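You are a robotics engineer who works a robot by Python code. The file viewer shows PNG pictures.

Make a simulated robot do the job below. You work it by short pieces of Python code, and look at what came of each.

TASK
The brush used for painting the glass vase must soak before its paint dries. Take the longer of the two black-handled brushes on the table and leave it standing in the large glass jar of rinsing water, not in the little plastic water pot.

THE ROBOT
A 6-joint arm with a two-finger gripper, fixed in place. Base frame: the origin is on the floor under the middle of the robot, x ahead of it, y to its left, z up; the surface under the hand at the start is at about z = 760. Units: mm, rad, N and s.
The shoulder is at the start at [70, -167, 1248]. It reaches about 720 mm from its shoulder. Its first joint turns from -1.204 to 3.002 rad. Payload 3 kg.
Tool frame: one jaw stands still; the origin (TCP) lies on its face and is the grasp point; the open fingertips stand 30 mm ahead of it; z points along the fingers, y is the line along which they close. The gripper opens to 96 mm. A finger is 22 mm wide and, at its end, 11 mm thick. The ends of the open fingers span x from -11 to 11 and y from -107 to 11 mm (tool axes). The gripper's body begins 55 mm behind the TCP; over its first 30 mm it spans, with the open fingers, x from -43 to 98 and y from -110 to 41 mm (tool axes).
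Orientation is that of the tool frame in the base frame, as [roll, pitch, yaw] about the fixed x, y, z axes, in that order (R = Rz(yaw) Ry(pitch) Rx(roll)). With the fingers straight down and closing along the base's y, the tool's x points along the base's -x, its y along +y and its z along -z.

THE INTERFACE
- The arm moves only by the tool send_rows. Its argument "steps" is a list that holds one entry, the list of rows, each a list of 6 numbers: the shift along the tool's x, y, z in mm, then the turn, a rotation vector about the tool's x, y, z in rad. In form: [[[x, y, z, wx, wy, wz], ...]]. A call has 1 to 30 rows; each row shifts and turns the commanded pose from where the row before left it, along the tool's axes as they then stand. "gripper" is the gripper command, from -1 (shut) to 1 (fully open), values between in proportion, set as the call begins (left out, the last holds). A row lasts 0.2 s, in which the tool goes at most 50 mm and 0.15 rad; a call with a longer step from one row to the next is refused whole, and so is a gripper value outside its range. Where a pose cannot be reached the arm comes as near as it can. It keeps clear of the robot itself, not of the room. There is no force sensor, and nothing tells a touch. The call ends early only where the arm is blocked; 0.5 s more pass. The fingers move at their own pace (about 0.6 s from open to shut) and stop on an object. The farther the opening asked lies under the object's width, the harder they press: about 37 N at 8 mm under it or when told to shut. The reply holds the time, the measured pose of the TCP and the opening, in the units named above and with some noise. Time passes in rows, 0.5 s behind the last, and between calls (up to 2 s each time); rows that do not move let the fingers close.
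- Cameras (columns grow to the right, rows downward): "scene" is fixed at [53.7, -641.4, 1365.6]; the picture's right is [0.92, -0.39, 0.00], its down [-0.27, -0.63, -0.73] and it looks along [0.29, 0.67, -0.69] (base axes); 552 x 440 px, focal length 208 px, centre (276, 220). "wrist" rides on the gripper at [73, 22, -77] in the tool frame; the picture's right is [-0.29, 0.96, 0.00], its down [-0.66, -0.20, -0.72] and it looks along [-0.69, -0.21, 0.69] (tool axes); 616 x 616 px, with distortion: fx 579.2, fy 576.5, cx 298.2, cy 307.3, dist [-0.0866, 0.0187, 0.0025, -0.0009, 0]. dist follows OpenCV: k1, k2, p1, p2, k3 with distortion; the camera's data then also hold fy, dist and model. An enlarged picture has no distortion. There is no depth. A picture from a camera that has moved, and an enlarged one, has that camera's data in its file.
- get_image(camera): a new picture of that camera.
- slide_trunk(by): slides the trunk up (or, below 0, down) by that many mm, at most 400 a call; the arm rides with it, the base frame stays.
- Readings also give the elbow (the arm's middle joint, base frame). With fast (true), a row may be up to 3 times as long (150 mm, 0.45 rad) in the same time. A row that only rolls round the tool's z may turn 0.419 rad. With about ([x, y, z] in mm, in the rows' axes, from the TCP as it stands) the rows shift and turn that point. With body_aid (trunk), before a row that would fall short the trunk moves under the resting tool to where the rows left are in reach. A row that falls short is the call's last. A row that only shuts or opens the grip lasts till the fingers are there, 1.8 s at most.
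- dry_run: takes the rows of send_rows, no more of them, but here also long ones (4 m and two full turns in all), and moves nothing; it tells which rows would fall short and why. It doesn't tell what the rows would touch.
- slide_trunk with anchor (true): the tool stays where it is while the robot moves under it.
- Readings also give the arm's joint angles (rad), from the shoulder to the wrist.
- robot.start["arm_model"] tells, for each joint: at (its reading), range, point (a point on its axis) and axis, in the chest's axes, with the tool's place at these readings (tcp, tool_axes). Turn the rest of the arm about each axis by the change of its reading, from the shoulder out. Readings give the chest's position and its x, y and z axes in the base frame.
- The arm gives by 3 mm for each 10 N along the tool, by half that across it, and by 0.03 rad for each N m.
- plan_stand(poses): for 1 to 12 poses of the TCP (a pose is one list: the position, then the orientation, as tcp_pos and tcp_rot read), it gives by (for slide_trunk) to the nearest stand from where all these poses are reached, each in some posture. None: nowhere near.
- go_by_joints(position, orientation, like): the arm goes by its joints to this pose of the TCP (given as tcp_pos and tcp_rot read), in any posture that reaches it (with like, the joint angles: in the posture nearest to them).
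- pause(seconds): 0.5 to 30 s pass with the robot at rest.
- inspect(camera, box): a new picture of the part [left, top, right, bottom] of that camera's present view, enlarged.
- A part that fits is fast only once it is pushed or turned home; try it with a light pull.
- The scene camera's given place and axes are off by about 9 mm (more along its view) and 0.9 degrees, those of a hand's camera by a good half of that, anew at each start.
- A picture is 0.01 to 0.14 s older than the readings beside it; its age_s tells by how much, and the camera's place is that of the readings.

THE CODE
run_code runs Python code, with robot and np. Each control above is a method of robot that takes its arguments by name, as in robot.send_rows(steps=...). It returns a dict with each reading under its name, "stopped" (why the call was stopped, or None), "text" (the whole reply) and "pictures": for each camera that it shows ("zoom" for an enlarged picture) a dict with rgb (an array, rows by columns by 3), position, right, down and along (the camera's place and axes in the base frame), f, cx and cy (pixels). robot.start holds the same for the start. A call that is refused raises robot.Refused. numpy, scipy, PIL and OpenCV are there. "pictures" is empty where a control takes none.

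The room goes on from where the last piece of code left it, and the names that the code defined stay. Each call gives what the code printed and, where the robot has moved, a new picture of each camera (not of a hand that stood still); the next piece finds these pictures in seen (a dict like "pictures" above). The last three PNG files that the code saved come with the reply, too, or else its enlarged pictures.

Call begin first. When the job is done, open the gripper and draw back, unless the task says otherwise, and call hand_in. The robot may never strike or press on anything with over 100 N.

Request:
begin()

```text
The code runs in /workdir/runs/start0.
time: 0.0
tcp_pos: [345.4, -386.1, 1169.4]
tcp_rot: [-3.141, -0.002, 3.142]
grip_width: 96.1
joint angles: [0.375, 1.663, 0.0, 2.051, 1.827, -1.861, 0.499]
elbow: [84.2, -427.7, 1279.0]
trunk travel left (down, up): [-825.0, 115.0]
chest position: [0.2, -4.3, 1246.7]
chest axes: [[1.0, 0.0002, -0.0001], [-0.0002, 1.0, 0.0027], [0.0001, -0.0027, 1.0]]
at 0 s; pictures: scene, wrist
```

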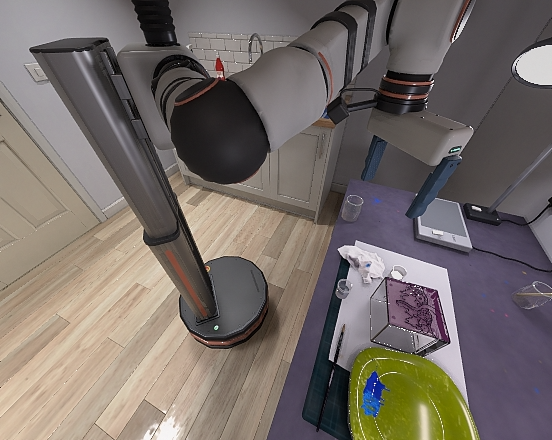

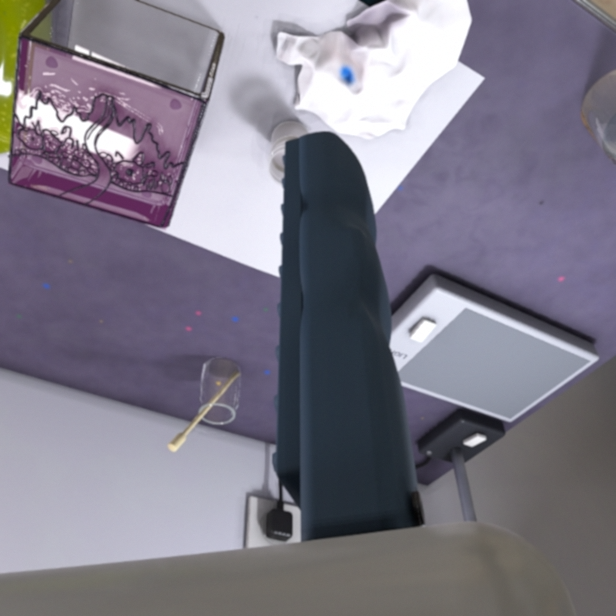

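```python
import json
print({k:(v if k!='pictures' else None) for k,v in robot.start.items()})
for n,p in robot.start['pictures'].items():
    print(n,{k:v for k,v in p.items() if k!='rgb'})
robot.inspect(camera='scene',box=[290,170,490,330])
robot.inspect(camera='scene',box=[290,290,478,440])
robot.inspect(camera='scene',box=[420,200,552,340])
```

```text
{'stopped': None, 'text': 'time: 0.0\ntcp_pos: [345.4, -386.1, 1169.4]\ntcp_rot: [-3.141, -0.002, 3.142]\ngrip_width: 96.1\njoint angles: [0.375, 1.663, 0.0, 2.051, 1.827, -1.861, 0.499]\nelbow: [84.2, -427.7, 1279.0]\ntrunk travel left (down, up): [-825.0, 115.0]\nchest position: [0.2, -4.3, 1246.7]\nchest axes: [[1.0, 0.0002, -0.0001], [-0.0002, 1.0, 0.0027], [0.0001, -0.0027, 1.0]]', 'time': 0.0, 'tcp_pos': [345.4, -386.1, 1169.4], 'tcp_rot': [-3.141, -0.002, 3.142], 'grip_width': 96.1, 'joint angles': [0.375, 1.663, 0.0, 2.051, 1.827, -1.861, 0.499], 'elbow': [84.2, -427.7, 1279.0], 'trunk travel left (down, up)': [-825.0, 115.0], 'chest position': [0.2, -4.3, 1246.7], 'chest axes': [[1.0, 0.0002, -0.0001], [-0.0002, 1.0, 0.0027], [0.0001, -0.0027, 1.0]], 'pictures': None, 'arm_model': {'at': [0.37507, 1.66243, 0.0, 2.05076, 1.82701, -1.86139, 0.49969], 'range': [[-1.15192, 2.96706], [-0.40143, 2.56563], [0.0, 0.0], [0.03491, 2.51327], [-2.86234, 2.86234], [-2.00713, 2.00713], [-3.00197, 3.00197]], 'point': [[69.8, -99.2, 0.3], [69.8, -163.5, 0.4], [67.2, -241.9, 7.4], [86.6, -424.9, 33.6], [168.0, -410.6, 64.2], [344.8, -378.7, 115.1], [344.8, -379.0, 60.1]], 'axis': [[0.0, -1.0, 0.0027], [-0.9304, -0.001, -0.3665], [0.0, 0.0, 0.0], [-0.365, 0.0941, 0.9262], [0.8408, 0.4605, 0.2846], [0.4792, -0.8777, 0.0043], [0.0003, -0.0048, -1.0]], 'slides': [False, False, False, False, False, False, False], 'tcp': [344.9, -379.6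, -74.9], 'tool_axes': [[-1.0, -0.0001, -0.0003], [-0.0001, 1.0, -0.0048], [0.0003, -0.0048, -1.0]]}}
scene {'position': array([  53.7, -641.4, 1365.6]), 'right': array([ 0.9194, -0.3934,  0.    ]), 'down': array([-0.2703, -0.6317, -0.7266]), 'along': array([ 0.2858,  0.668 , -0.687 ]), 'f': 207.9, 'cx': 276.0, 'cy': 220.0, 'age_s': 0.025}
wrist {'position': array([ 270.7, -363.5, 1247.2]), 'right': array([0.2933, 0.956 , 0.0012]), 'down': array([ 0.6611, -0.2038,  0.7221]), 'along': array([ 0.6906, -0.2109, -0.6918]), 'f': 579.2, 'cx': 298.2, 'cy': 307.3, 'fy': 576.5, 'dist': array([-0.0866,  0.0187,  0.0025, -0.0009,  0.    ]), 'model': 'radial', 'age_s': 0.022}
at 0 s; pictures: 002_zoom.png, 003_zoom.png, 004_zoom.png
```

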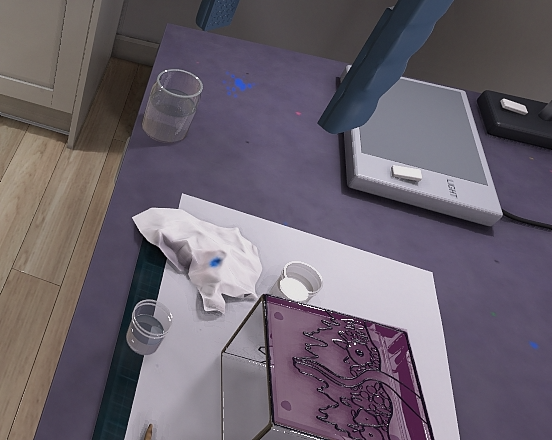

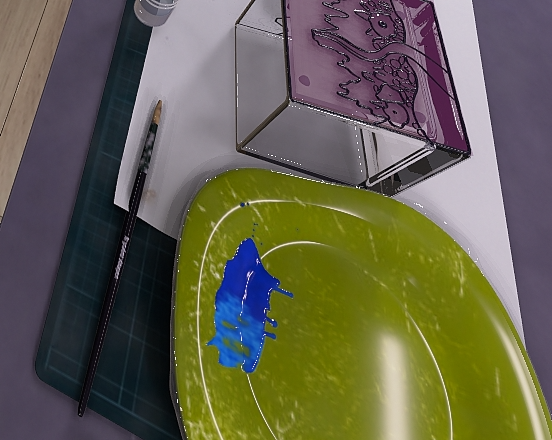

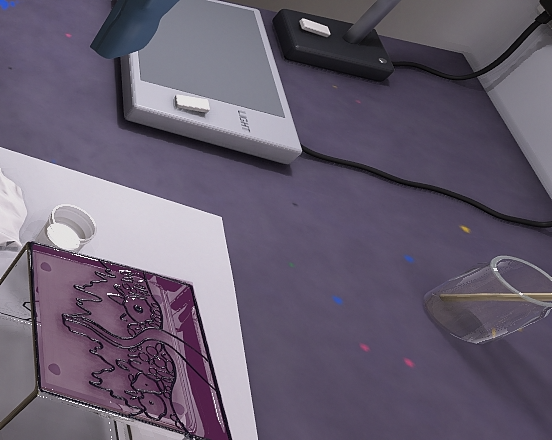

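```python
import cv2
from PIL import Image
from scipy.spatial.transform import Rotation as Rot
def ray(p,u,v):
    if 'dist' in p and p.get('dist') is not None:
        K=np.array([[p['f'],0,p['cx']],[0,p.get('fy',p['f']),p['cy']],[0,0,1.]])
        x,y=cv2.undistortPoints(np.array([[[u,v]]],float),K,np.array(p['dist'],float))[0,0]
    else:
        x=(u-p['cx'])/p['f'];y=(v-p['cy'])/p.get('fy',p['f'])
    d=np.array(p['along'])+x*np.array(p['right'])+y*np.array(p['down'])
    return np.array(p['position'],float),d/np.linalg.norm(d)
def onz(p,u,v,z=760):
    o,d=ray(p,u,v);return o+d*(z-o[2])/d[2]
def proj(p,X):
    X=np.array(X,float)-p['position']
    c=np.array([X@p['right'],X@p['down'],X@p['along']])
    if 'dist' in p and p.get('dist') is not None:
        K=np.array([[p['f'],0,p['cx']],[0,p.get('fy',p['f']),p['cy']],[0,0,1.]])
        return cv2.projectPoints(c[None],np.zeros(3),np.zeros(3),K,np.array(p['dist'],float))[0][0,0]
    return np.array([p['cx']+p['f']*c[0]/c[2],p['cy']+p.get('fy',p['f'])*c[1]/c[2]])
def tri(obs):
    A=np.zeros((3,3));b=np.zeros(3);rs=[]
    for p,u,v in obs:
        o,d=ray(p,u,v);M=np.eye(3)-np.outer(d,d);A+=M;b+=M@o;rs.append((o,M))
    X=np.linalg.solve(A,b)
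    return X,[np.linalg.norm(M@(X-o)) for o,M in rs]
S0=robot.start['pictures']['scene'];W0=robot.start['pictures']['wrist']
np.set_printoptions(precision=1,suppress=True)
for n,uv in dict(tip=(344.5,324),end=(317.5,431),jar=(350,215),pot=(342.5,294),glass=(522,299),plate=(410,400),vase1=(371,341),vase2=(420,357),corner=(349,179),lampb=(482,214),edge=(267,439),farcorner=(531,213)).items():
    print(n,onz(S0,*uv))
print(onz(W0,222,375),onz(W0,610,120))
```

```text
tip [ 315.2 -513.2  760. ]
end [ 136.6 -663.4  760. ]
jar [ 614.1 -150.1  760. ]
pot [ 363.5 -438.2  760. ]
glass [ 852.9 -665.   760. ]
plate [ 350.2 -702.4  760. ]
vase1 [ 353.  -575.6  760. ]
vase2 [ 440.4 -652.2  760. ]
corner [791.   87.5 760. ]
lampb [1149.  -371.9  760. ]
edge [  37.5 -633.2  760. ]
farcorner [1354.  -452.4  760. ]
[ 856.3 -653.1  760. ] [ 599.3 -159.1  760. ]
at 0 s; pictures: none, as the robot has not moved
```

```python
state=dict(robot.start)
def Rof(r): return Rot.from_euler('xyz',r).as_matrix()
def cur(): return np.array(state['tcp_pos'],float),Rof(state['tcp_rot'])
def upd(r):
    for k in ('tcp_pos','tcp_rot','grip_width','joint angles','elbow','time','trunk travel left (down, up)','chest position','chest axes'):
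        if k in r: state[k]=r[k]
    return r
def Rdown(yaw_deg):
    # tool down; yaw=0 is start orientation
    return Rot.from_euler('z',yaw_deg,degrees=True).as_matrix()@np.diag([-1.,1,-1])
def mkrows(p0,R0,p1,R1,step=30,astep=0.1):
    rv=Rot.from_matrix(R0.T@R1).as_rotvec()
    n=max(1,int(np.ceil(max(np.linalg.norm(p1-p0)/step,np.linalg.norm(rv)/astep))))
    rows=[];R=R0.copy();dR=Rot.from_rotvec(rv/n).as_matrix()
    for i in range(n):
        rows.append([float(x) for x in list(R.T@(p1-p0)/n)+list(rv/n)]);R=R@dR
    return rows
def show():
    print('pos',state['tcp_pos'],'rot',state['tcp_rot'],'grip',state['grip_width'],'q',state['joint angles'],'elbow',state['elbow'])
def goto(p1,R1=None,step=30,astep=0.1,dry=False,**kw):
    p0,R0=cur()
    if R1 is None:R1=R0
    rows=mkrows(p0,R0,np.array(p1,float),R1,step,astep)
    if dry:
        r=robot.dry_run(steps=[mkrows(p0,R0,np.array(p1,float),R1,49,0.149)]);print(r['text']);return r
    for i in range(0,len(rows),30):
        r=upd(robot.send_rows(steps=[rows[i:i+30]],**kw))
        if r['stopped']:
            print('STOPPED',r['stopped'],r['text']);break
    show();return r
def Reul(R): return [float(x) for x in Rot.from_matrix(R).as_euler('xyz')]
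goto([300,-480,1170],Rdown(-80),dry=True)
```

```text
would fall short: row 1, 2, 3, 4, 6 (row 1: the arm can't take that pose from this posture; short by 10.0 mm and 0.122 rad; the last pose is in reach with the trunk moved by -100.0 mm; with body_aid the robot looks for a place from which the rows are in reach)
at 0 s; pictures: scene, wrist
```

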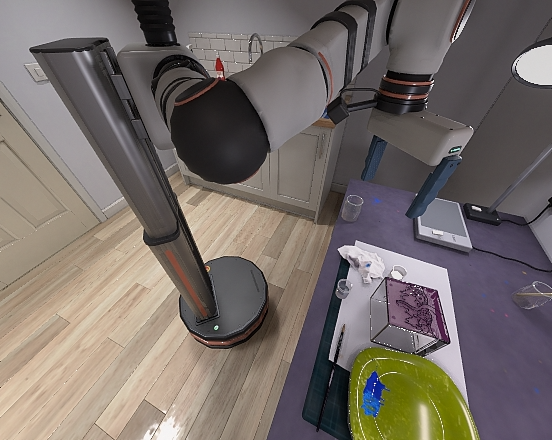

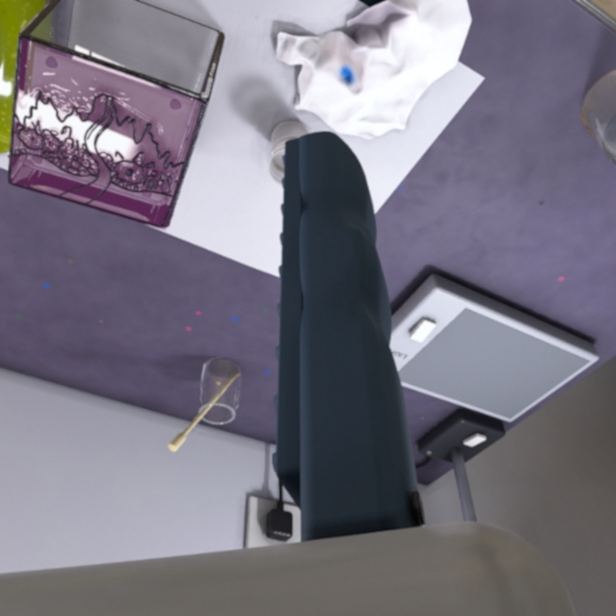

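```python
from scipy.optimize import least_squares
AM=robot.start['arm_model']
def fk(q,chest_z=None,allpts=False):
    R=np.eye(3);t=np.zeros(3);pts=[]
    for i in range(7):
        a=np.array(AM['axis'][i],float);p=np.array(AM['point'][i],float)
        pts.append(R@p+t)
        if np.linalg.norm(a)<.5: continue
        Ri=Rot.from_rotvec(a/np.linalg.norm(a)*(q[i]-AM['at'][i])).as_matrix()
        t=t+R@(p-Ri@p);R=R@Ri
    c=np.array(state['chest position'],float).copy();C=np.array(state['chest axes']).T
    if chest_z is not None:c[2]=chest_z
    P=C@(R@np.array(AM['tcp'])+t)+c;Rt=C@R@np.array(AM['tool_axes']).T
    if allpts: return P,Rt,[C@x+c for x in pts]
    return P,Rt
idx=[0,1,3,4,5,6]
lo=np.array([AM['range'][i][0] for i in idx]);hi=np.array([AM['range'][i][1] for i in idx])
def ik(P,R,q0=None,chest_z=None):
    q0=np.array(state['joint angles'] if q0 is None else q0,float)
    def f(x):
        q=np.zeros(7);q[idx]=x;p,r=fk(q,chest_z)
        return np.r_[p-P,300*Rot.from_matrix(r.T@R).as_rotvec()]
    s=least_squares(f,np.clip(q0[idx],lo+1e-3,hi-1e-3),bounds=(lo,hi))
    q=np.zeros(7);q[idx]=s.x
    return q,np.linalg.norm(s.fun)
def ikall(P,R,chest_z=None,n=30):
    out=[];rng=np.random.default_rng(0)
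    for k in range(n):
        q0=np.zeros(7);q0[idx]=rng.uniform(lo,hi)
        q,e=ik(P,R,q0,chest_z)
        if e<1 and not any(np.abs(q-o).max()<.05 for o in out): out.append(q)
    return out
np.set_printoptions(precision=2,suppress=True)
print(fk(state['joint angles']))
for P,y in [([345,-386,1100],0),([300,-480,1100],-40),([300,-480,1050],-80),([250,-500,1050],-80),([230,-590,770],-50),([230,-590,770],40),([230,-590,770],-140),([230,-590,770],130)]:
    print(P,y,ik(np.array(P,float),Rdown(y)))
goto([330,-420,1070],Rdown(0),dry=True)
goto([300,-480,1050],Rdown(-60),dry=True)
```

```text
(array([ 345.17, -383.64, 1170.83]), array([[-1., -0.,  0.],
       [-0.,  1., -0.],
       [-0., -0., -1.]]))
[345, -386, 1100] 0 (array([ 0.15,  1.61,  0.  ,  2.06,  1.68, -1.71,  0.49]), np.float64(17.046753916243503))
[300, -480, 1100] -40 (array([ 0.17,  1.58,  0.  ,  1.65,  1.63, -1.82,  0.78]), np.float64(53.22280411362384))
[300, -480, 1050] -80 (array([-0.03,  1.58,  0.  ,  1.64,  1.61, -1.63,  1.47]), np.float64(56.10500613361662))
[250, -500, 1050] -80 (array([-0.05,  1.59,  0.  ,  1.45,  1.64, -1.68,  1.28]), np.float64(90.62321123679028))
[230, -590, 770] -50 (array([ 0.18,  0.88,  0.  ,  0.57,  0.99, -1.12,  0.07]), np.float64(2.6279880183915144e-13))
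[230, -590, 770] 40 (array([ 0.19,  0.88,  0.  ,  0.57,  0.99, -1.12, -1.5 ]), np.float64(2.081701811311871e-13))
[230, -590, 770] -140 (array([ 0.18,  0.88,  0.  ,  0.57,  0.99, -1.12,  1.64]), np.float64(4.2627273307819494e-13))
[230, -590, 770] 130 (array([ 0.09,  0.89,  0.  ,  0.68,  1.03, -1.13, -3.  ]), np.float64(2.888567833134623))
would fall short: row 1, 2, 3 (row 1: the arm can't take that pose from this posture; short by 34.0 mm and 0.0 rad; the last pose is in reach with the trunk moved by -150.0 mm; with body_aid the robot looks for a place from which the rows are in reach)
would fall short: row 1, 2, 3, 4, 5, 6, 7, 8 (row 1: the arm can't take that pose from this posture; short by 19.0 mm and 0.122 rad; the last pose is in reach with the trunk moved by -200.0 mm; with body_aid the robot looks for a place from which the rows are in reach)
at 0 s; pictures: scene, wrist
```

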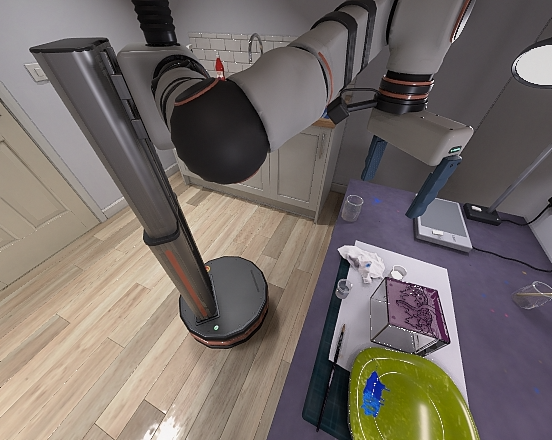

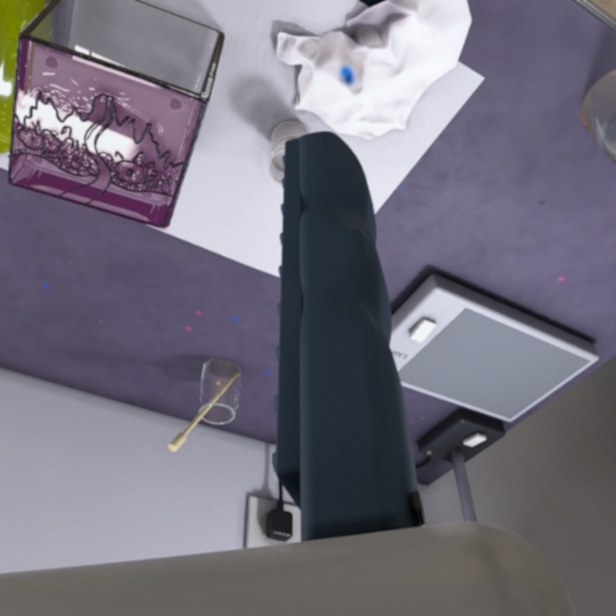

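```python
p,R=cur()
goto(p+[10,0,0],Rdown(-75),dry=True)
r=goto(p+[10,0,0],Rdown(-75),astep=0.12)
```

```text
every row is in reach
pos [356.7, -386.6, 1170.4] rot [-3.141, -0.003, 1.829] grip 96.1 q [0.136, 2.011, 0.0, 1.995, 2.026, -1.522, 1.696] elbow [83.4, -409.5, 1361.7]
at 3 s; pictures: scene, wrist
```

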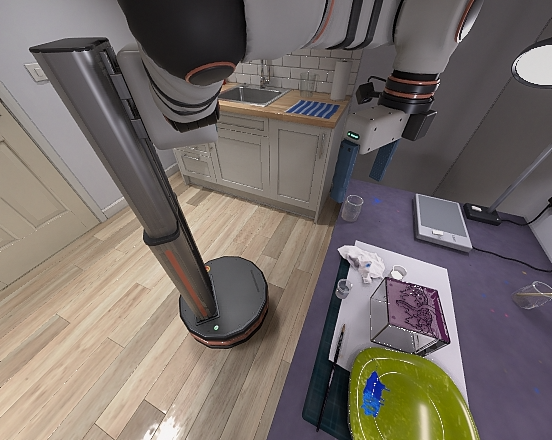

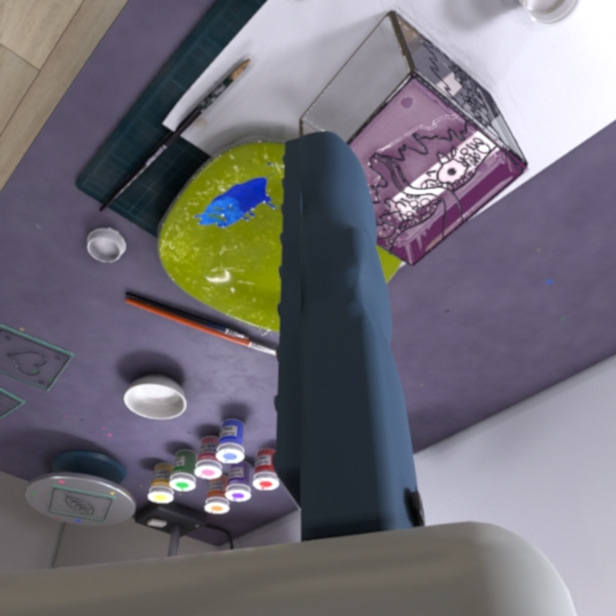

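```python
W1=seen['wrist'];S1=seen['scene']
z1=robot.inspect(camera='wrist',box=[80,30,280,230])['pictures']['zoom']
p,R=cur()
r=goto(p,Rdown(-58),astep=0.12)
W2=robot.get_image(camera='wrist')['pictures']['wrist']
```

```text
pos [356.3, -385.3, 1171.3] rot [3.137, 0.005, 2.13] grip 96.1 q [0.15, 1.995, 0.0, 2.007, 2.011, -1.531, 1.407] elbow [81.7, -405.4, 1359.7]
at 4 s; pictures: scene, wrist, 013_zoom.png
```

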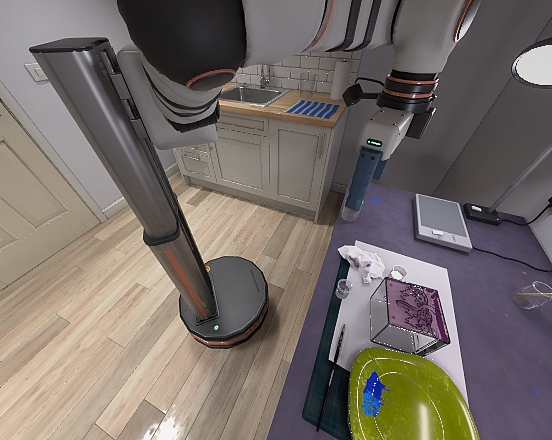

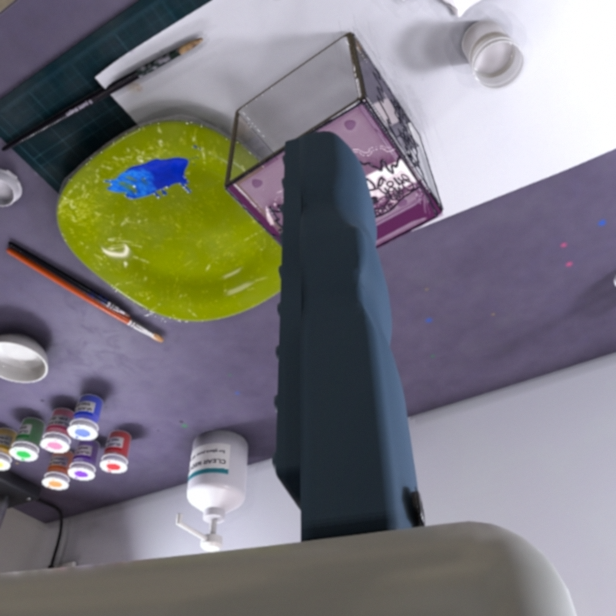

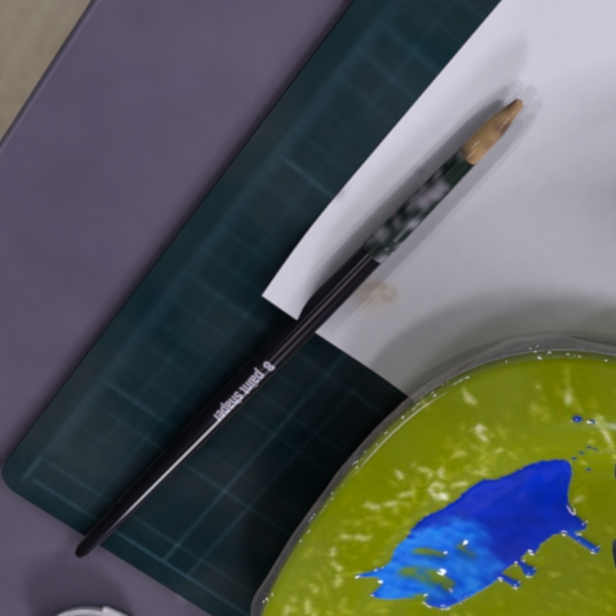

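```python
z2=robot.inspect(camera='wrist',box=[0,200,180,380])['pictures']['zoom']
z3=robot.inspect(camera='wrist',box=[90,280,180,370])['pictures']['zoom']
a=onz(z1,521,101,768);b=onz(z1,80,554,768);print(a,b,np.linalg.norm(a-b))
print({k:v for k,v in z1.items() if k!='rgb'})
print(tri([(z1,521,101),(S0,344.8,324)]),tri([(z1,80,554),(S0,317.3,431.5)]))
```

```text
[ 309.51 -507.11  768.  ] [ 140.28 -656.84  768.  ] 225.95516489267703
{'position': array([ 357.7, -309.5, 1247.7]), 'right': array([ 1.  , -0.04, -0.  ]), 'down': array([-0.03, -0.69,  0.72]), 'along': array([-0.03, -0.72, -0.69]), 'f': 1691.0, 'cx': 663.7, 'cy': 843.1, 'age_s': 0.03}
(array([ 311.66, -511.9 ,  762.78]), [np.float64(3.686961512438873), np.float64(3.686961512438768)]) (array([ 136.  , -663.82,  758.44]), [np.float64(0.08118048131707892), np.float64(0.08118048131702693)])
at 4 s; pictures: 017_zoom.png, 018_zoom.png
```

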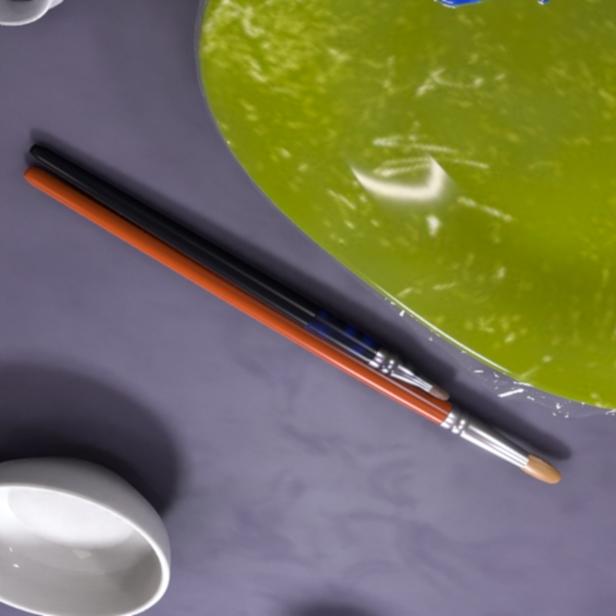

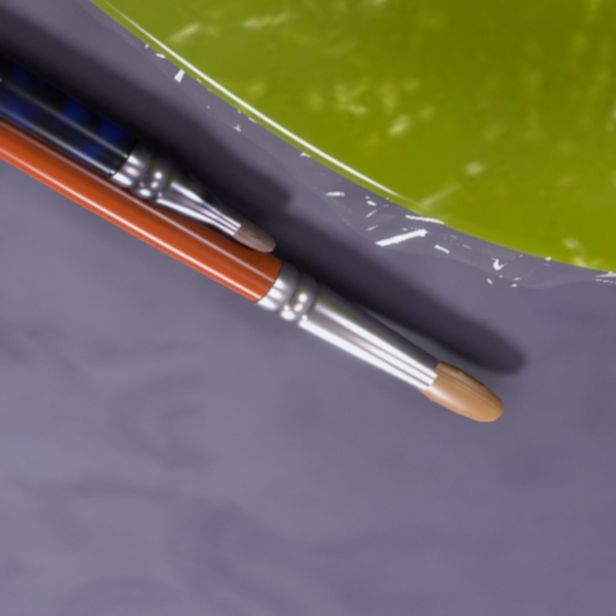

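```python
a=onz(z2,30,149,765);b=onz(z2,449,397,765);print(a,b,np.linalg.norm(a-b))
a=onz(z2,25,175,765);b=onz(z2,560,478,765);print(a,b,np.linalg.norm(a-b))
print(onz(S0,532,65,1100),onz(S0,532,65,1200),onz(S0,532,65,1000))
p,R=cur()
goto(p+[30,30,0],Rdown(40),dry=True)
goto(p+[60,60,-50],Rdown(40),dry=True)
goto(p+[60,60,-50],Rdown(70),dry=True)
```

```text
[ 132.03 -780.85  765.  ] [ 270.85 -867.93  765.  ] 163.8741007452893
[ 129.33 -793.09  765.  ] [ 315.28 -904.47  765.  ] 216.74962378549384
[3014.29  555.22 1100.  ] [1899.61  104.68 1200.  ] [4128.96 1005.75 1000.  ]
every row is in reach
would fall short: row 11, 12 (row 11: joint 2 at its end (1 is at the shoulder); short by 9.0 mm and 0.122 rad; another posture of the arm reaches the last pose; with body_aid the robot looks for a place from which the rows are in reach)
would fall short: row 13, 14, 15 (row 13: joint 2 at its end (1 is at the shoulder); short by 4.0 mm and 0.052 rad; another posture of the arm reaches the last pose; with body_aid the robot looks for a place from which the rows are in reach)
at 4 s; pictures: scene, wrist
```

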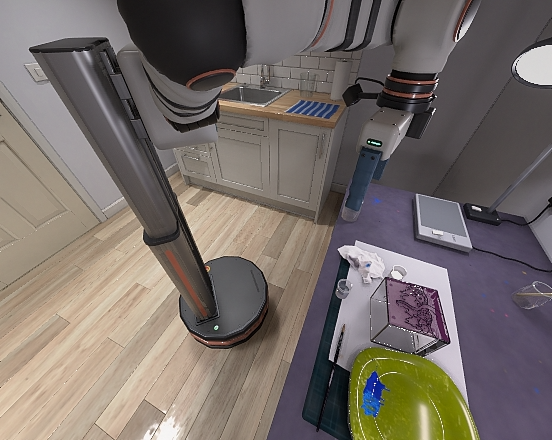

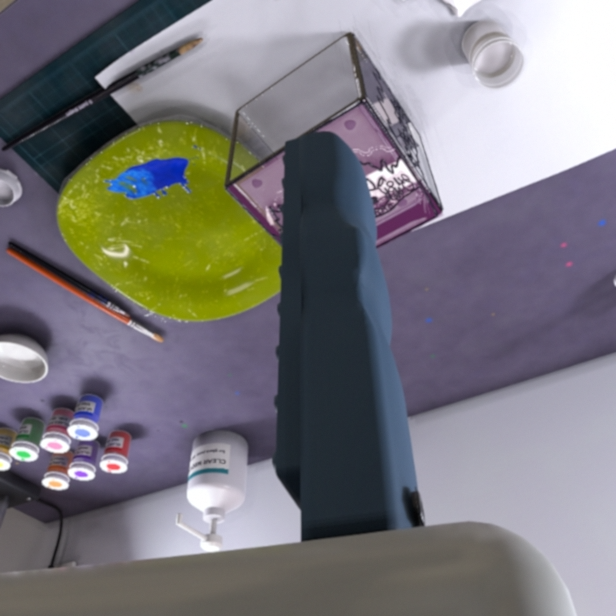

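```python
def Rhor(head_deg,pitch_deg=0):
    h=np.radians(head_deg);p=np.radians(pitch_deg)
    z=np.array([np.cos(h)*np.cos(p),np.sin(h)*np.cos(p),-np.sin(p)])
    y=np.array([np.sin(h),-np.cos(h),0]);x=np.cross(y,z)
    return np.c_[x,y,z]
print(Rhor(0))
print(state['chest position'])
for nm,P,R in [('view',[450,-280,1020],Rdown(55)),('view',[480,-200,980],Rdown(30)),('grasp',[205,-600,795],Rdown(41.5)),('jar0',[585,-150,910],Rhor(0)),('jar40',[590,-165,910],Rhor(40)),('jar0hi',[585,-150,1050],Rhor(0)),('jar40hi',[590,-165,1050],Rhor(40)),('jar20hi',[590,-165,1050],Rhor(20))]:
    print(nm,P)
    for q in ikall(np.array(P,float),R,n=20): print('   ',q,fk(q,allpts=True)[2][3])
```

```text
[[ 0.  0.  1.]
 [ 0. -1.  0.]
 [ 1.  0. -0.]]
[-1.2, -3.0, 1248.7]
view [450, -280, 1020]
    [-0.82  2.54  0.    1.52 -0.57  0.79  2.14] [ 245.81 -314.28 1376.95]
view [480, -200, 980]
grasp [205, -600, 795]
    [ 0.14  1.03  0.    0.17 -1.83  1.07  1.12] [ 115.03 -390.99 1117.66]
    [-0.13  1.02  0.    0.84  1.23 -1.11 -1.41] [  78.57 -390.08 1108.57]
jar0 [585, -150, 910]
    [ 0.14 -0.01  0.    1.43  1.81  0.    1.33] [ 133.42 -164.3   992.72]
    [ 0.14 -0.09  0.    1.42  1.27  0.01  1.79] [ 133.56 -143.45  993.78]
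jar40 [590, -165, 910]
    [ 0.56  0.18  0.    0.37 -0.95  1.05 -2.32] [ 229.07 -212.74 1044.13]
    [ 0.46  0.3   0.    0.92  1.98 -0.89  1.35] [ 204.46 -243.55 1035.77]
jar0hi [585, -150, 1050]
    [ 0.17 -0.29  0.    1.71 -0.16 -0.31  3.  ] [ 137.24  -90.76 1005.22]
jar40hi [590, -165, 1050]
    [ 0.37  0.31  0.    1.16 -1.26  0.82 -1.6 ] [ 185.24 -246.22 1025.6 ]
    [ 0.32  0.36  0.    1.64  1.51 -0.76  2.14] [ 172.16 -259.76 1024.4 ]
jar20hi [590, -165, 1050]
    [ 0.22  0.22  0.    1.4  -1.51  0.39 -1.41] [ 152.21 -223.32 1004.74]
    [ 0.2   0.09  0.    1.81  0.77 -0.54  2.54] [ 146.61 -188.94  997.41]
at 4 s; pictures: none, as the robot has not moved
```

```python
p,R=cur()
r=goto(p+[30,30,0],Rdown(40),astep=0.14)
W3=robot.get_image(camera='wrist')['pictures']['wrist']
c=proj(W3,[610,-152,800]);print(c)
z4=robot.inspect(camera='wrist',box=[int(c[0]-80),int(c[1]-80),int(c[0]+80),int(c[1]+80)])['pictures']['zoom']
z5=robot.inspect(camera='scene',box=[325,185,380,229])['pictures']['zoom']
```

```text
pos [386.0, -354.6, 1171.4] rot [-3.14, -0.003, -2.439] grip 96.1 q [-0.141, 2.449, 0.0, 1.909, 2.379, -1.176, -0.466] elbow [125.0, -338.2, 1440.3]
[397.83 233.64]
at 8 s; pictures: scene, wrist, 025_zoom.png, 026_zoom.png
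```

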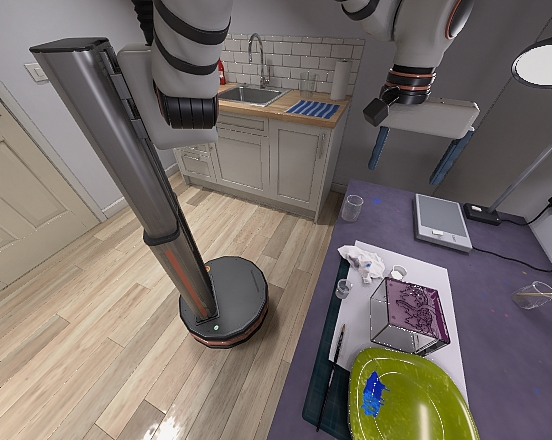

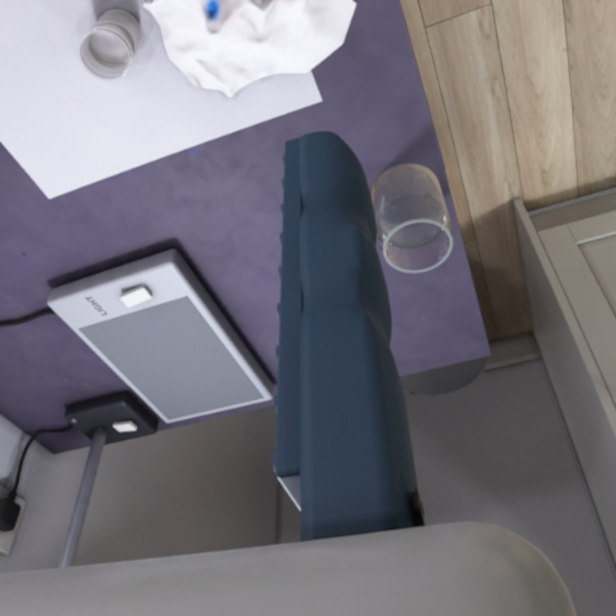

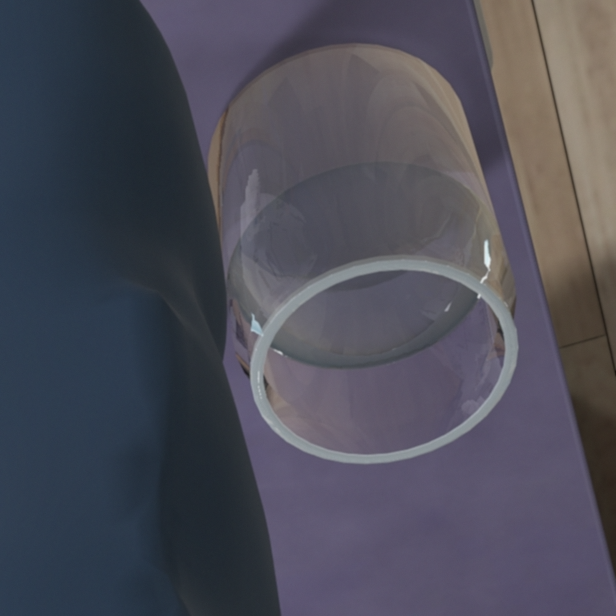

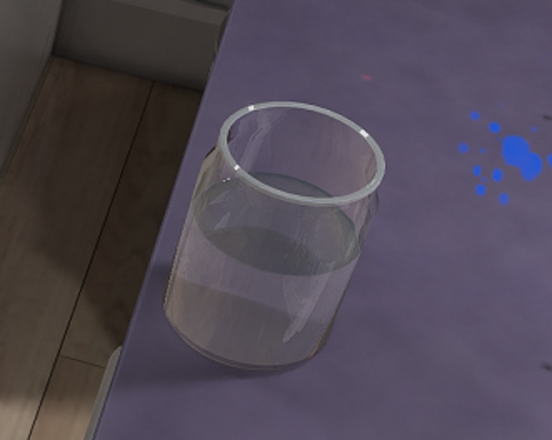

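```python
def circ_res(p,pts,c,r):
    out=[]
    for u,v in pts:
        X=onz(p,u,v,c[2]);out.append(np.hypot(*(X[:2]-c[:2]))-r)
    return out
rim4=[(251,378),(262,337),(300,293),(350,265),(400,256),(450,263),(495,290),(518,340),(505,385),(465,428),(410,457),(360,463),(300,449),(265,416)]
base4=[(232,100),(265,72),(310,50),(355,43),(400,51),(440,76)]
rim5=[(219,140),(228,117),(255,103),(290,101),(330,111),(365,132),(385,163),(376,188),(340,204),(300,202),(260,189),(230,166)]
base5=[(165,312),(180,338),(210,358),(250,369),(290,367),(315,355)]
def fitc(p,pts,z):
    X=np.array([onz(p,u,v,z) for u,v in pts]);s=least_squares(lambda x:np.hypot(X[:,0]-x[0],X[:,1]-x[1])-x[2],[X[:,0].mean(),X[:,1].mean(),35]);return s.x,np.abs(s.fun).max()
for z in (760,765):print(z,fitc(z4,base4,z),fitc(z5,base5,z))
for z in (840,850,860,870,880):print(z,fitc(z4,rim4,z),fitc(z5,rim5,z))
```

```text
760 (array([ 585.85, -151.62,   34.07]), np.float64(0.31420120699180387)) (array([ 605.16, -157.16,   33.99]), np.float64(0.2123481399822964))
765 (array([ 583.09, -154.  ,   33.72]), np.float64(0.31099048522708017)) (array([ 600.61, -161.16,   33.71]), np.float64(0.21059493527718587))
840 (array([ 589.92, -147.69,   32.24]), np.float64(0.7767731327954905)) (array([ 616.31, -148.66,   33.59]), np.float64(1.0029249173143526))
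850 (array([ 583.22, -153.46,   31.46]), np.float64(0.7577950453396589)) (array([ 605.61, -158.04,   32.95]), np.float64(0.9838433942312506))
860 (array([ 576.52, -159.24,   30.67]), np.float64(0.7388169582044029)) (array([ 594.91, -167.41,   32.32]), np.float64(0.9647618705267647))
870 (array([ 569.82, -165.02,   29.88]), np.float64(0.7198388714934296)) (array([ 584.2 , -176.79,   31.68]), np.float64(0.9456803469067872))
880 (array([ 563.12, -170.79,   29.09]), np.float64(0.7008607845204509)) (array([ 573.5 , -186.16,   31.04]), np.float64(0.9265988233861542))
at 8 s; pictures: none, as the robot has not moved
```

```python
robot.inspect(camera='scene',box=[495,268,552,320])
robot.inspect(camera='scene',box=[320,268,372,310])
p,R=cur()
r=goto(p+[-10,-15,0],Rdown(-30),astep=0.14)
W4=robot.get_image(camera='wrist')['pictures']['wrist']
c=proj(W4,[850,-655,800]);print(c)
z6=robot.inspect(camera='wrist',box=[int(c[0]-60),int(c[1]-60),int(c[0]+60),int(c[1]+60)])['pictures']['zoom']
```

```text
pos [376.7, -369.5, 1170.4] rot [3.138, -0.001, 2.616] grip 96.1 q [-0.07, 2.316, 0.0, 1.925, 2.267, -1.264, 0.796] elbow [108.4, -357.9, 1422.0]
[415.41 381.69]
at 10 s; pictures: scene, wrist, 028_zoom.png, 029_zoom.png, 032_zoom.png
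```

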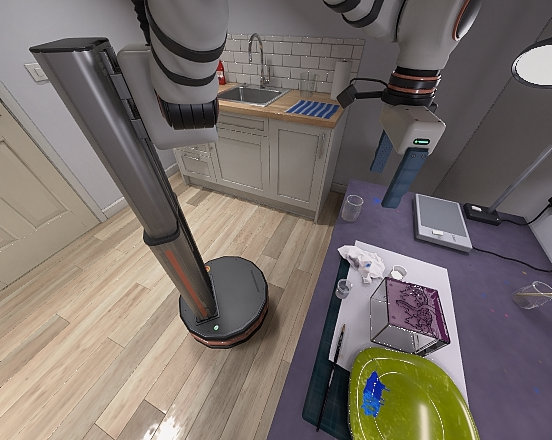

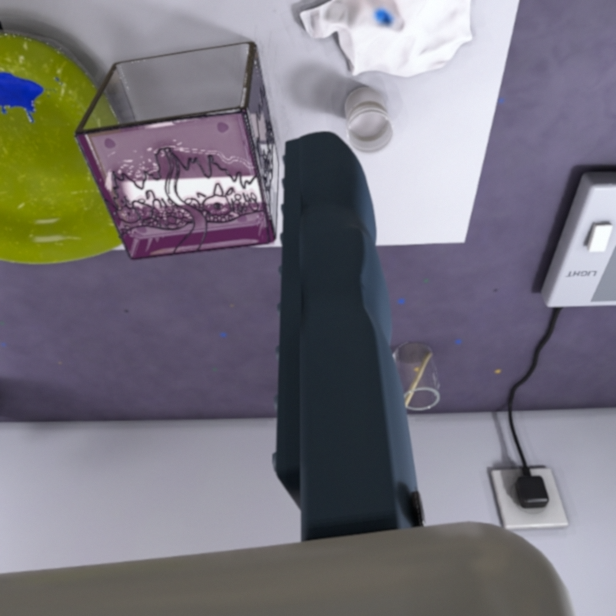

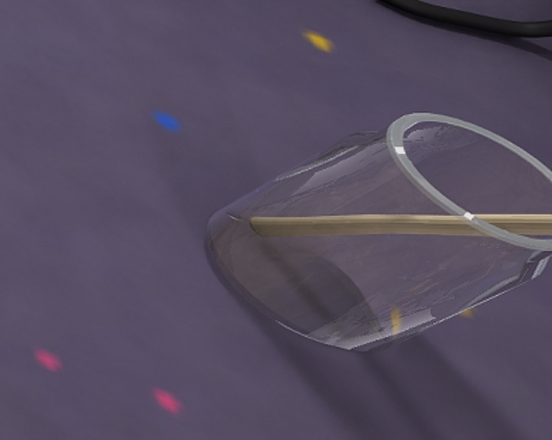

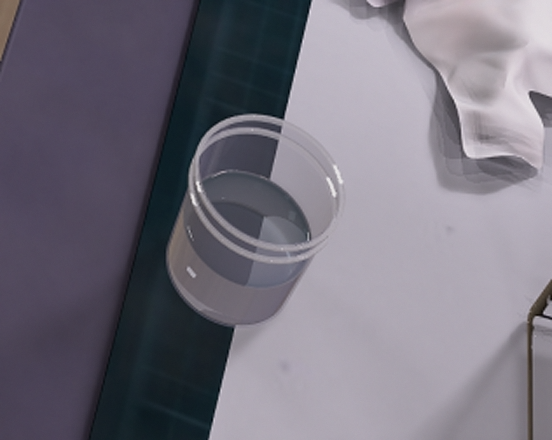

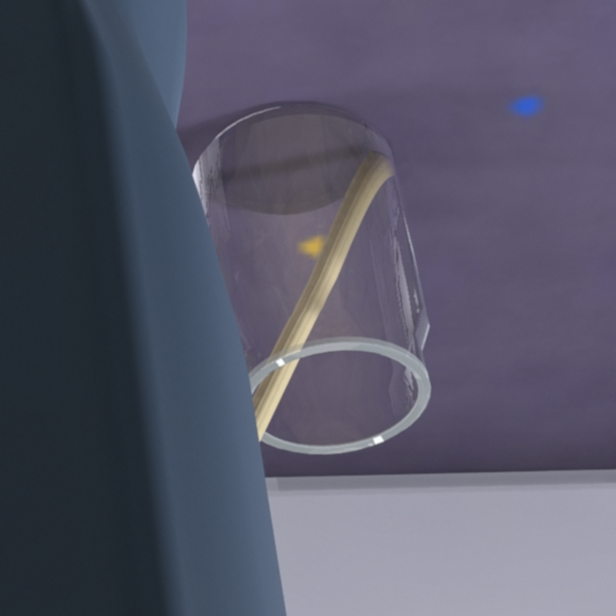

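```python
cz=state['chest position'][2];print(cz,state['trunk travel left (down, up)'])
qd=np.array([0.,1.0,0,1.6,1.2,-1.4,-1.0])
for P in [(440,-380,1050),(420,-350,1020),(400,-350,1000),(350,-380,950),(300,-420,900),(250,-500,880),(205,-600,880),(205,-600,860),(205,-600,830),(205,-600,790),(470,-270,950),(500,-240,930)]:
    q,e=ik(np.array(P,float),Rdown(41.5),qd,1355);print(P,q,round(e,1),fk(q,1355,True)[2][3])
q1,e=ik(np.array([440,-380,1050.]),Rdown(41.5),qd,1355)
q0=np.array(state['joint angles'])
for t in np.linspace(0,1,7):
    P,R,pts=fk(q0+(q1-q0)*t,1355,True);print(P,R[:,2],pts[3])
```

```text
1248.6 [-825.0, 115.0]
(440, -380, 1050) [ 0.45  0.53  0.    1.5   0.52 -1.96 -0.76] 0.0 [ 191.81 -299.72 1163.23]
(420, -350, 1020) [ 0.3   0.48  0.    1.63  0.49 -1.93 -0.69] 0.0 [ 164.54 -287.87 1141.07]
(400, -350, 1000) [ 0.19  0.51  0.    1.69  0.53 -1.87 -0.66] 0.0 [ 139.05 -295.7  1135.82]
(350, -380, 950) [-0.07  0.68  0.    1.72  0.68 -1.62 -0.63] 0.0 [  81.93 -330.85 1148.9 ]
(300, -420, 900) [-0.26  0.78  0.    1.62  0.78 -1.34 -0.69] 0.0 [  47.4  -351.95 1168.43]
(250, -500, 880) [-0.35  0.94  0.    1.36  1.02 -1.11 -0.91] 0.0 [  41.81 -378.52 1200.19]
(205, -600, 880) [ 0.17  0.91  0.    0.5   1.05 -1.1  -1.61] 0.0 [ 123.57 -372.99 1200.11]
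(205, -600, 860) [ 0.23  0.86  0.    0.4   1.01 -1.04 -1.66] 9.2 [ 135.09 -365.96 1195.46]
(205, -600, 830) [ 0.21  0.82  0.    0.4   1.   -0.97 -1.64] 24.7 [ 132.8  -358.2  1185.32]
(205, -600, 790) [ 0.18  0.76  0.    0.39  0.98 -0.88 -1.63] 47.4 [ 129.73 -347.73 1173.11]
(470, -270, 950) [ 0.46  0.12  0.    1.23  0.11 -1.7  -0.77] 0.0 [ 209.85 -199.06 1134.24]
(500, -240, 930) [ 0.61  0.04  0.    0.94  0.03 -1.54 -0.75] 0.0 [ 240.73 -176.36 1154.9 ]
[ 375.27 -366.02 1278.91] [ 0.  0. -1.] [ 108.6  -359.25 1530.73]
[ 385.38 -417.58 1265.94] [ 0.09 -0.01 -1.  ] [  94.32 -402.95 1469.22]
[ 393.21 -458.36 1235.34] [ 0.15 -0.02 -0.99] [  92.01 -425.91 1397.1 ]
[ 401.23 -479.84 1190.  ] [ 0.17 -0.04 -0.98] [ 102.95 -426.1  1322.6 ]
[ 411.68 -475.21 1136.95] [ 0.15 -0.04 -0.99] [ 125.93 -403.5  1254.1 ]
[ 425.21 -441.32 1086.5 ] [ 0.09 -0.02 -1.  ] [ 157.36 -360.11 1199.1 ]
[ 440. -380. 1050.] [-0. -0. -1.] [ 191.81 -299.72 1163.23]
at 10 s; pictures: none, as the robot has not moved
```

```python
def grip(w,n=1):
    r=upd(robot.send_rows(steps=[[[0,0,0,0,0,0]]*n],gripper=max(-1,min(1,w/48-1))));print('grip',r['grip_width']);return r
grip(24)
r=upd(robot.slide_trunk(by=100));print(r['text'])
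q1,e=ik(np.array([410,-360,1010.]),Rdown(41.5),qd);print(q1,e)
r=upd(robot.go_by_joints(position=[410,-360,1010],orientation=Reul(Rdown(41.5)),like=[float(x) for x in q1]));print(r['text'])
W5=robot.get_image(camera='wrist')['pictures']['wrist']
c=proj(W5,[590,-152,800]);print(c)
z7=robot.inspect(camera='wrist',box=[int(c[0]-100),int(c[1]-100),int(c[0]+100),int(c[1]+100)])['pictures']['zoom']
```

```text
grip 24.4
time: 12.6
tcp_pos: [376.3, -370.2, 1269.3]
tcp_rot: [-3.141, -0.003, 2.616]
grip_width: 24.4
joint angles: [-0.073, 2.321, 0.0, 1.925, 2.269, -1.265, 0.794]
elbow: [109.8, -355.1, 1523.2]
trunk travel left (down, up): [-925.0, 15.0]
chest position: [-0.1, -3.6, 1347.1]
chest axes: [[1.0, 0.0, -0.0004], [0.0, 1.0, 0.0027], [0.0004, -0.0027, 1.0]]
[ 0.25  0.54  0.    1.67  0.56 -1.91 -0.67] 2.3461916407541893e-13
time: 16.4
tcp_pos: [410.6, -360.8, 1009.6]
tcp_rot: [-3.141, -0.001, -2.422]
grip_width: 24.4
joint angles: [0.244, 0.538, 0.0, 1.688, 0.553, -1.915, -0.658]
elbow: [150.6, -300.1, 1134.9]
trunk travel left (down, up): [-925.0, 15.0]
chest position: [0.6, -4.0, 1348.7]
chest axes: [[1.0, 0.0, -0.0005], [0.0, 1.0, 0.0022], [0.0005, -0.0022, 1.0]]
[450.57 331.63]
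at 16 s; pictures: scene, wrist, 038_zoom.png
```

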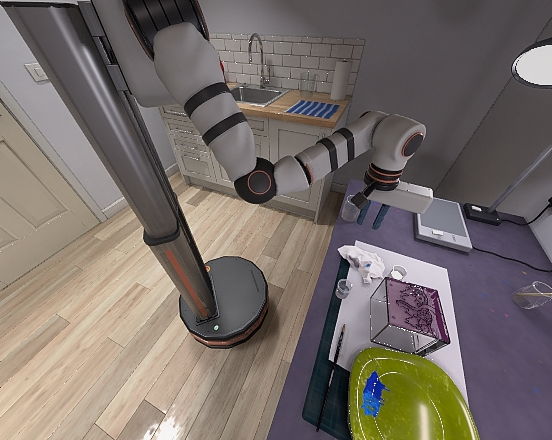

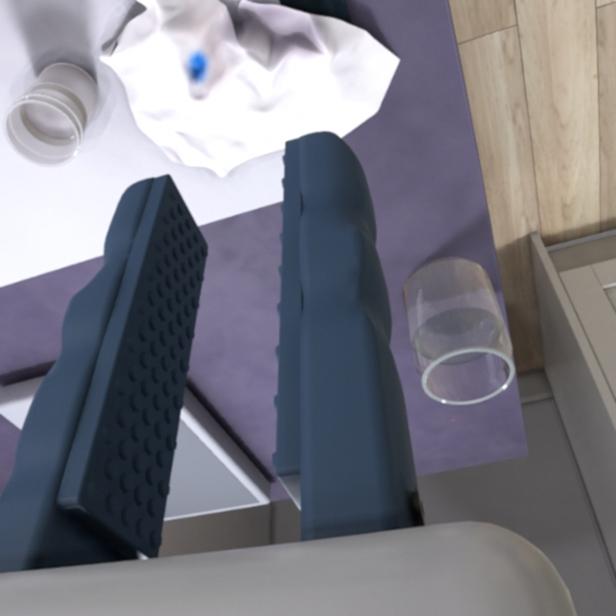

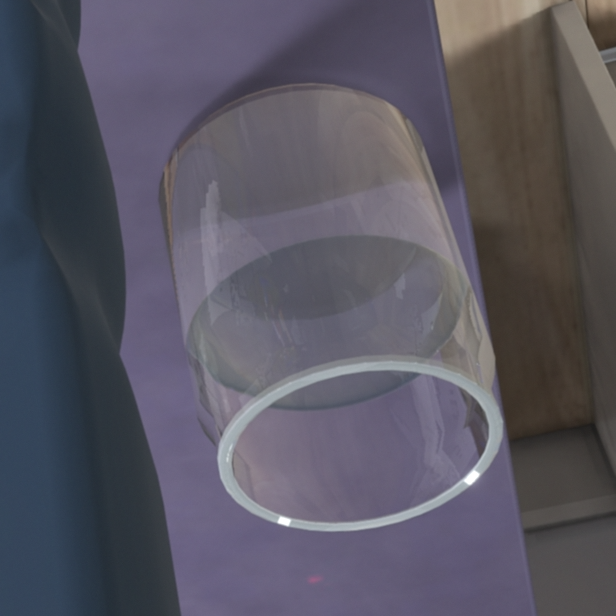

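```python
rim7=[(218,462),(230,425),(265,392),(320,365),(380,355),(440,364),(485,389),(503,425),(490,465),(450,500),(390,524),(330,531),(270,522),(232,497)]
base7=[(180,142),(215,112),(260,91),(310,83),(360,90),(398,110)]
for z in (755,760,765):print(z,fitc(z7,base7,z),fitc(z4,base4,z))
for z in (840,845,850,860):print(z,fitc(z7,rim7,z),fitc(z4,rim4,z))
goto([500,-200,950],Rdown(5),dry=True)
r=goto([500,-200,950],Rdown(5))
W6=robot.get_image(camera='wrist')['pictures']['wrist']
print(proj(W6,[590,-152,800]))
```

```text
755 (array([ 587.  , -149.04,   34.01]), np.float64(0.15578859679846602)) (array([ 588.61, -149.24,   34.42]), np.float64(0.3174119282988812))
760 (array([ 583.27, -152.67,   33.5 ]), np.float64(0.1534473194983903)) (array([ 585.85, -151.62,   34.07]), np.float64(0.31420120699180387))
765 (array([ 579.55, -156.3 ,   32.99]), np.float64(0.1511060421108894)) (array([ 583.09, -154.  ,   33.72]), np.float64(0.31099048522708017))
840 (array([ 591.35, -144.53,   33.55]), np.float64(1.0442025037752813)) (array([ 589.92, -147.69,   32.24]), np.float64(0.7767731327954905))
845 (array([ 586.26, -149.49,   32.87]), np.float64(1.0231245364443282)) (array([ 586.57, -150.58,   31.85]), np.float64(0.7672840892167123))
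850 (array([ 581.17, -154.46,   32.19]), np.float64(1.0020465694206564)) (array([ 583.22, -153.46,   31.46]), np.float64(0.7577950453396589))
860 (array([ 570.99, -164.4 ,   30.84]), np.float64(0.9598906349151122)) (array([ 576.52, -159.24,   30.67]), np.float64(0.7388169582044029))
every row is in reach
pos [499.7, -199.8, 952.6] rot [3.139, 0.003, -3.051] grip 24.4 q [0.567, -0.065, 0.0, 1.115, -0.054, -1.681, -0.063] elbow [233.5, -147.8, 1143.8]
[433.38 178.56]
at 18 s; pictures: scene, wrist
```

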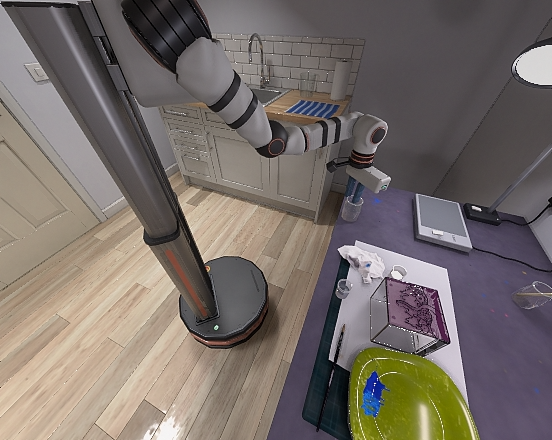

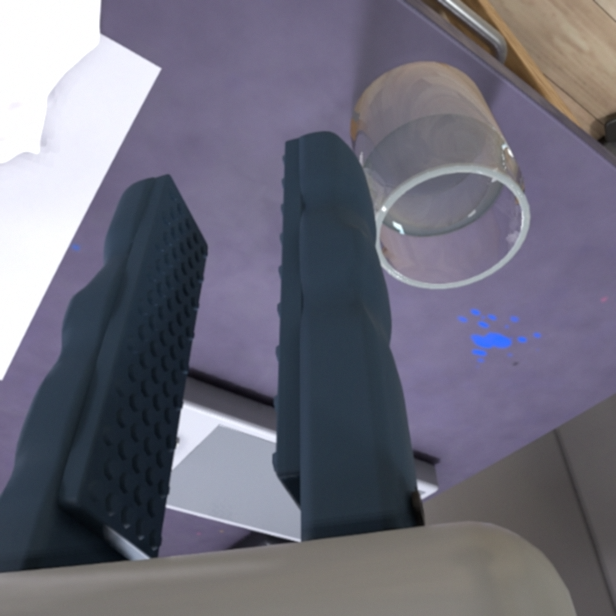

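```python
z8=robot.inspect(camera='wrist',box=[320,45,570,295])['pictures']['zoom']
goto([400,-330,960],Rdown(41.5),dry=True)
r=goto([400,-330,960],Rdown(41.5))
r=goto([300,-440,910],Rdown(41.5),dry=True)
print(ik(np.array([300,-440,910.]),Rdown(41.5)),ik(np.array([220,-560,885.]),Rdown(41.5)),ik(np.array([200,-600,880.]),Rdown(41.5)))
W7=robot.get_image(camera='wrist')['pictures']['wrist']
```

```text
every row is in reach
pos [400.8, -328.6, 961.1] rot [3.137, 0.001, -2.411] grip 24.4 q [0.169, 0.396, 0.0, 1.651, 0.403, -1.817, -0.698] elbow [138.1, -269.1, 1113.2]
every row is in reach
(array([-0.3 ,  0.9 ,  0.  ,  1.63,  0.89, -1.31, -0.68]), np.float64(4.5106316618808074e-13)) (array([-0.34,  1.04,  0.  ,  1.15,  1.22, -1.05, -1.15]), np.float64(3.477209478061403e-13)) (array([-0.04,  0.97,  0.  ,  0.73,  1.17, -1.1 , -1.49]), np.float64(2.8769736863576276e-13))
at 20 s; pictures: scene, wrist, 044_zoom.png
```

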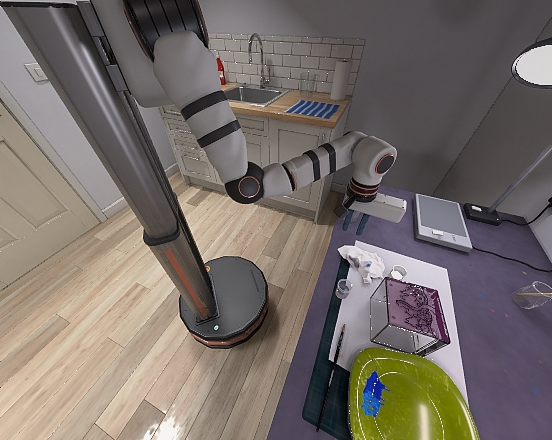

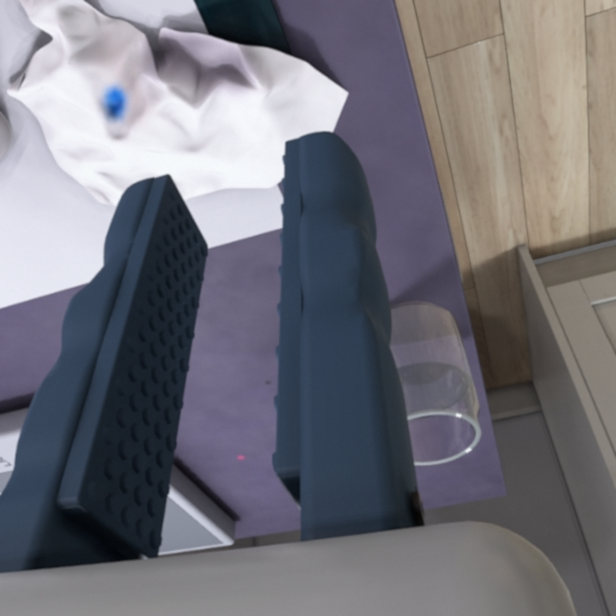

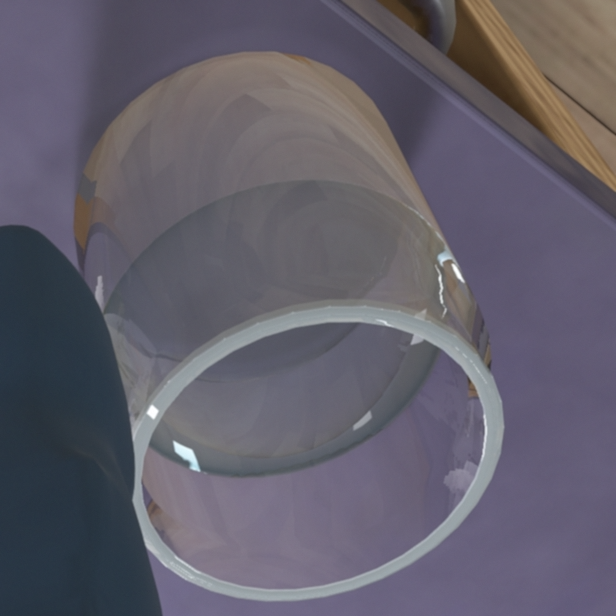

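```python
rim8=[(132,480),(142,420),(185,365),(250,321),(330,301),(400,307),(460,338),(495,385),(503,435),(483,495),(430,550),(360,588),(280,601),(210,590),(160,560)]
base8=[(88,165),(115,118),(160,82),(215,58),(270,52),(320,63)]
for z in (755,760,765):print(z,fitc(z8,base8,z))
for z in (840,845,850,860):print(z,fitc(z8,rim8,z))
r=goto([290,-440,915],Rdown(41.5))
W8=robot.get_image(camera='wrist')['pictures']['wrist']
r=goto([210,-560,880],Rdown(41.5))
W9=robot.get_image(camera='wrist')['pictures']['wrist']
Image.fromarray(W8['rgb']).save('w8.png')
```

```text
755 (array([ 586.89, -152.56,   34.83]), np.float64(0.30564862444098395))
760 (array([ 583.97, -153.12,   34.2 ]), np.float64(0.3001034754642262))
765 (array([ 581.05, -153.68,   33.57]), np.float64(0.29455832614399213))
840 (array([ 590.43, -151.34,   33.45]), np.float64(1.3908229870062385))
845 (array([ 586.11, -152.18,   32.57]), np.float64(1.3543375985818393))
850 (array([ 581.79, -153.02,   31.69]), np.float64(1.3178522104839274))
860 (array([ 573.15, -154.71,   29.94]), np.float64(1.2448814336059293))
pos [287.1, -442.1, 911.3] rot [-3.138, -0.003, -2.422] grip 24.4 q [-0.401, 0.981, 0.0, 1.698, 0.934, -1.243, -0.606] elbow [37.9, -385.6, 1201.5]
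pos [208.3, -557.7, 880.6] rot [-3.141, -0.001, -2.421] grip 24.4 q [-0.447, 1.08, 0.0, 1.215, 1.264, -0.984, -1.096] elbow [42.0, -396.3, 1223.6]
at 24 s; pictures: scene, wrist, w8.png
```

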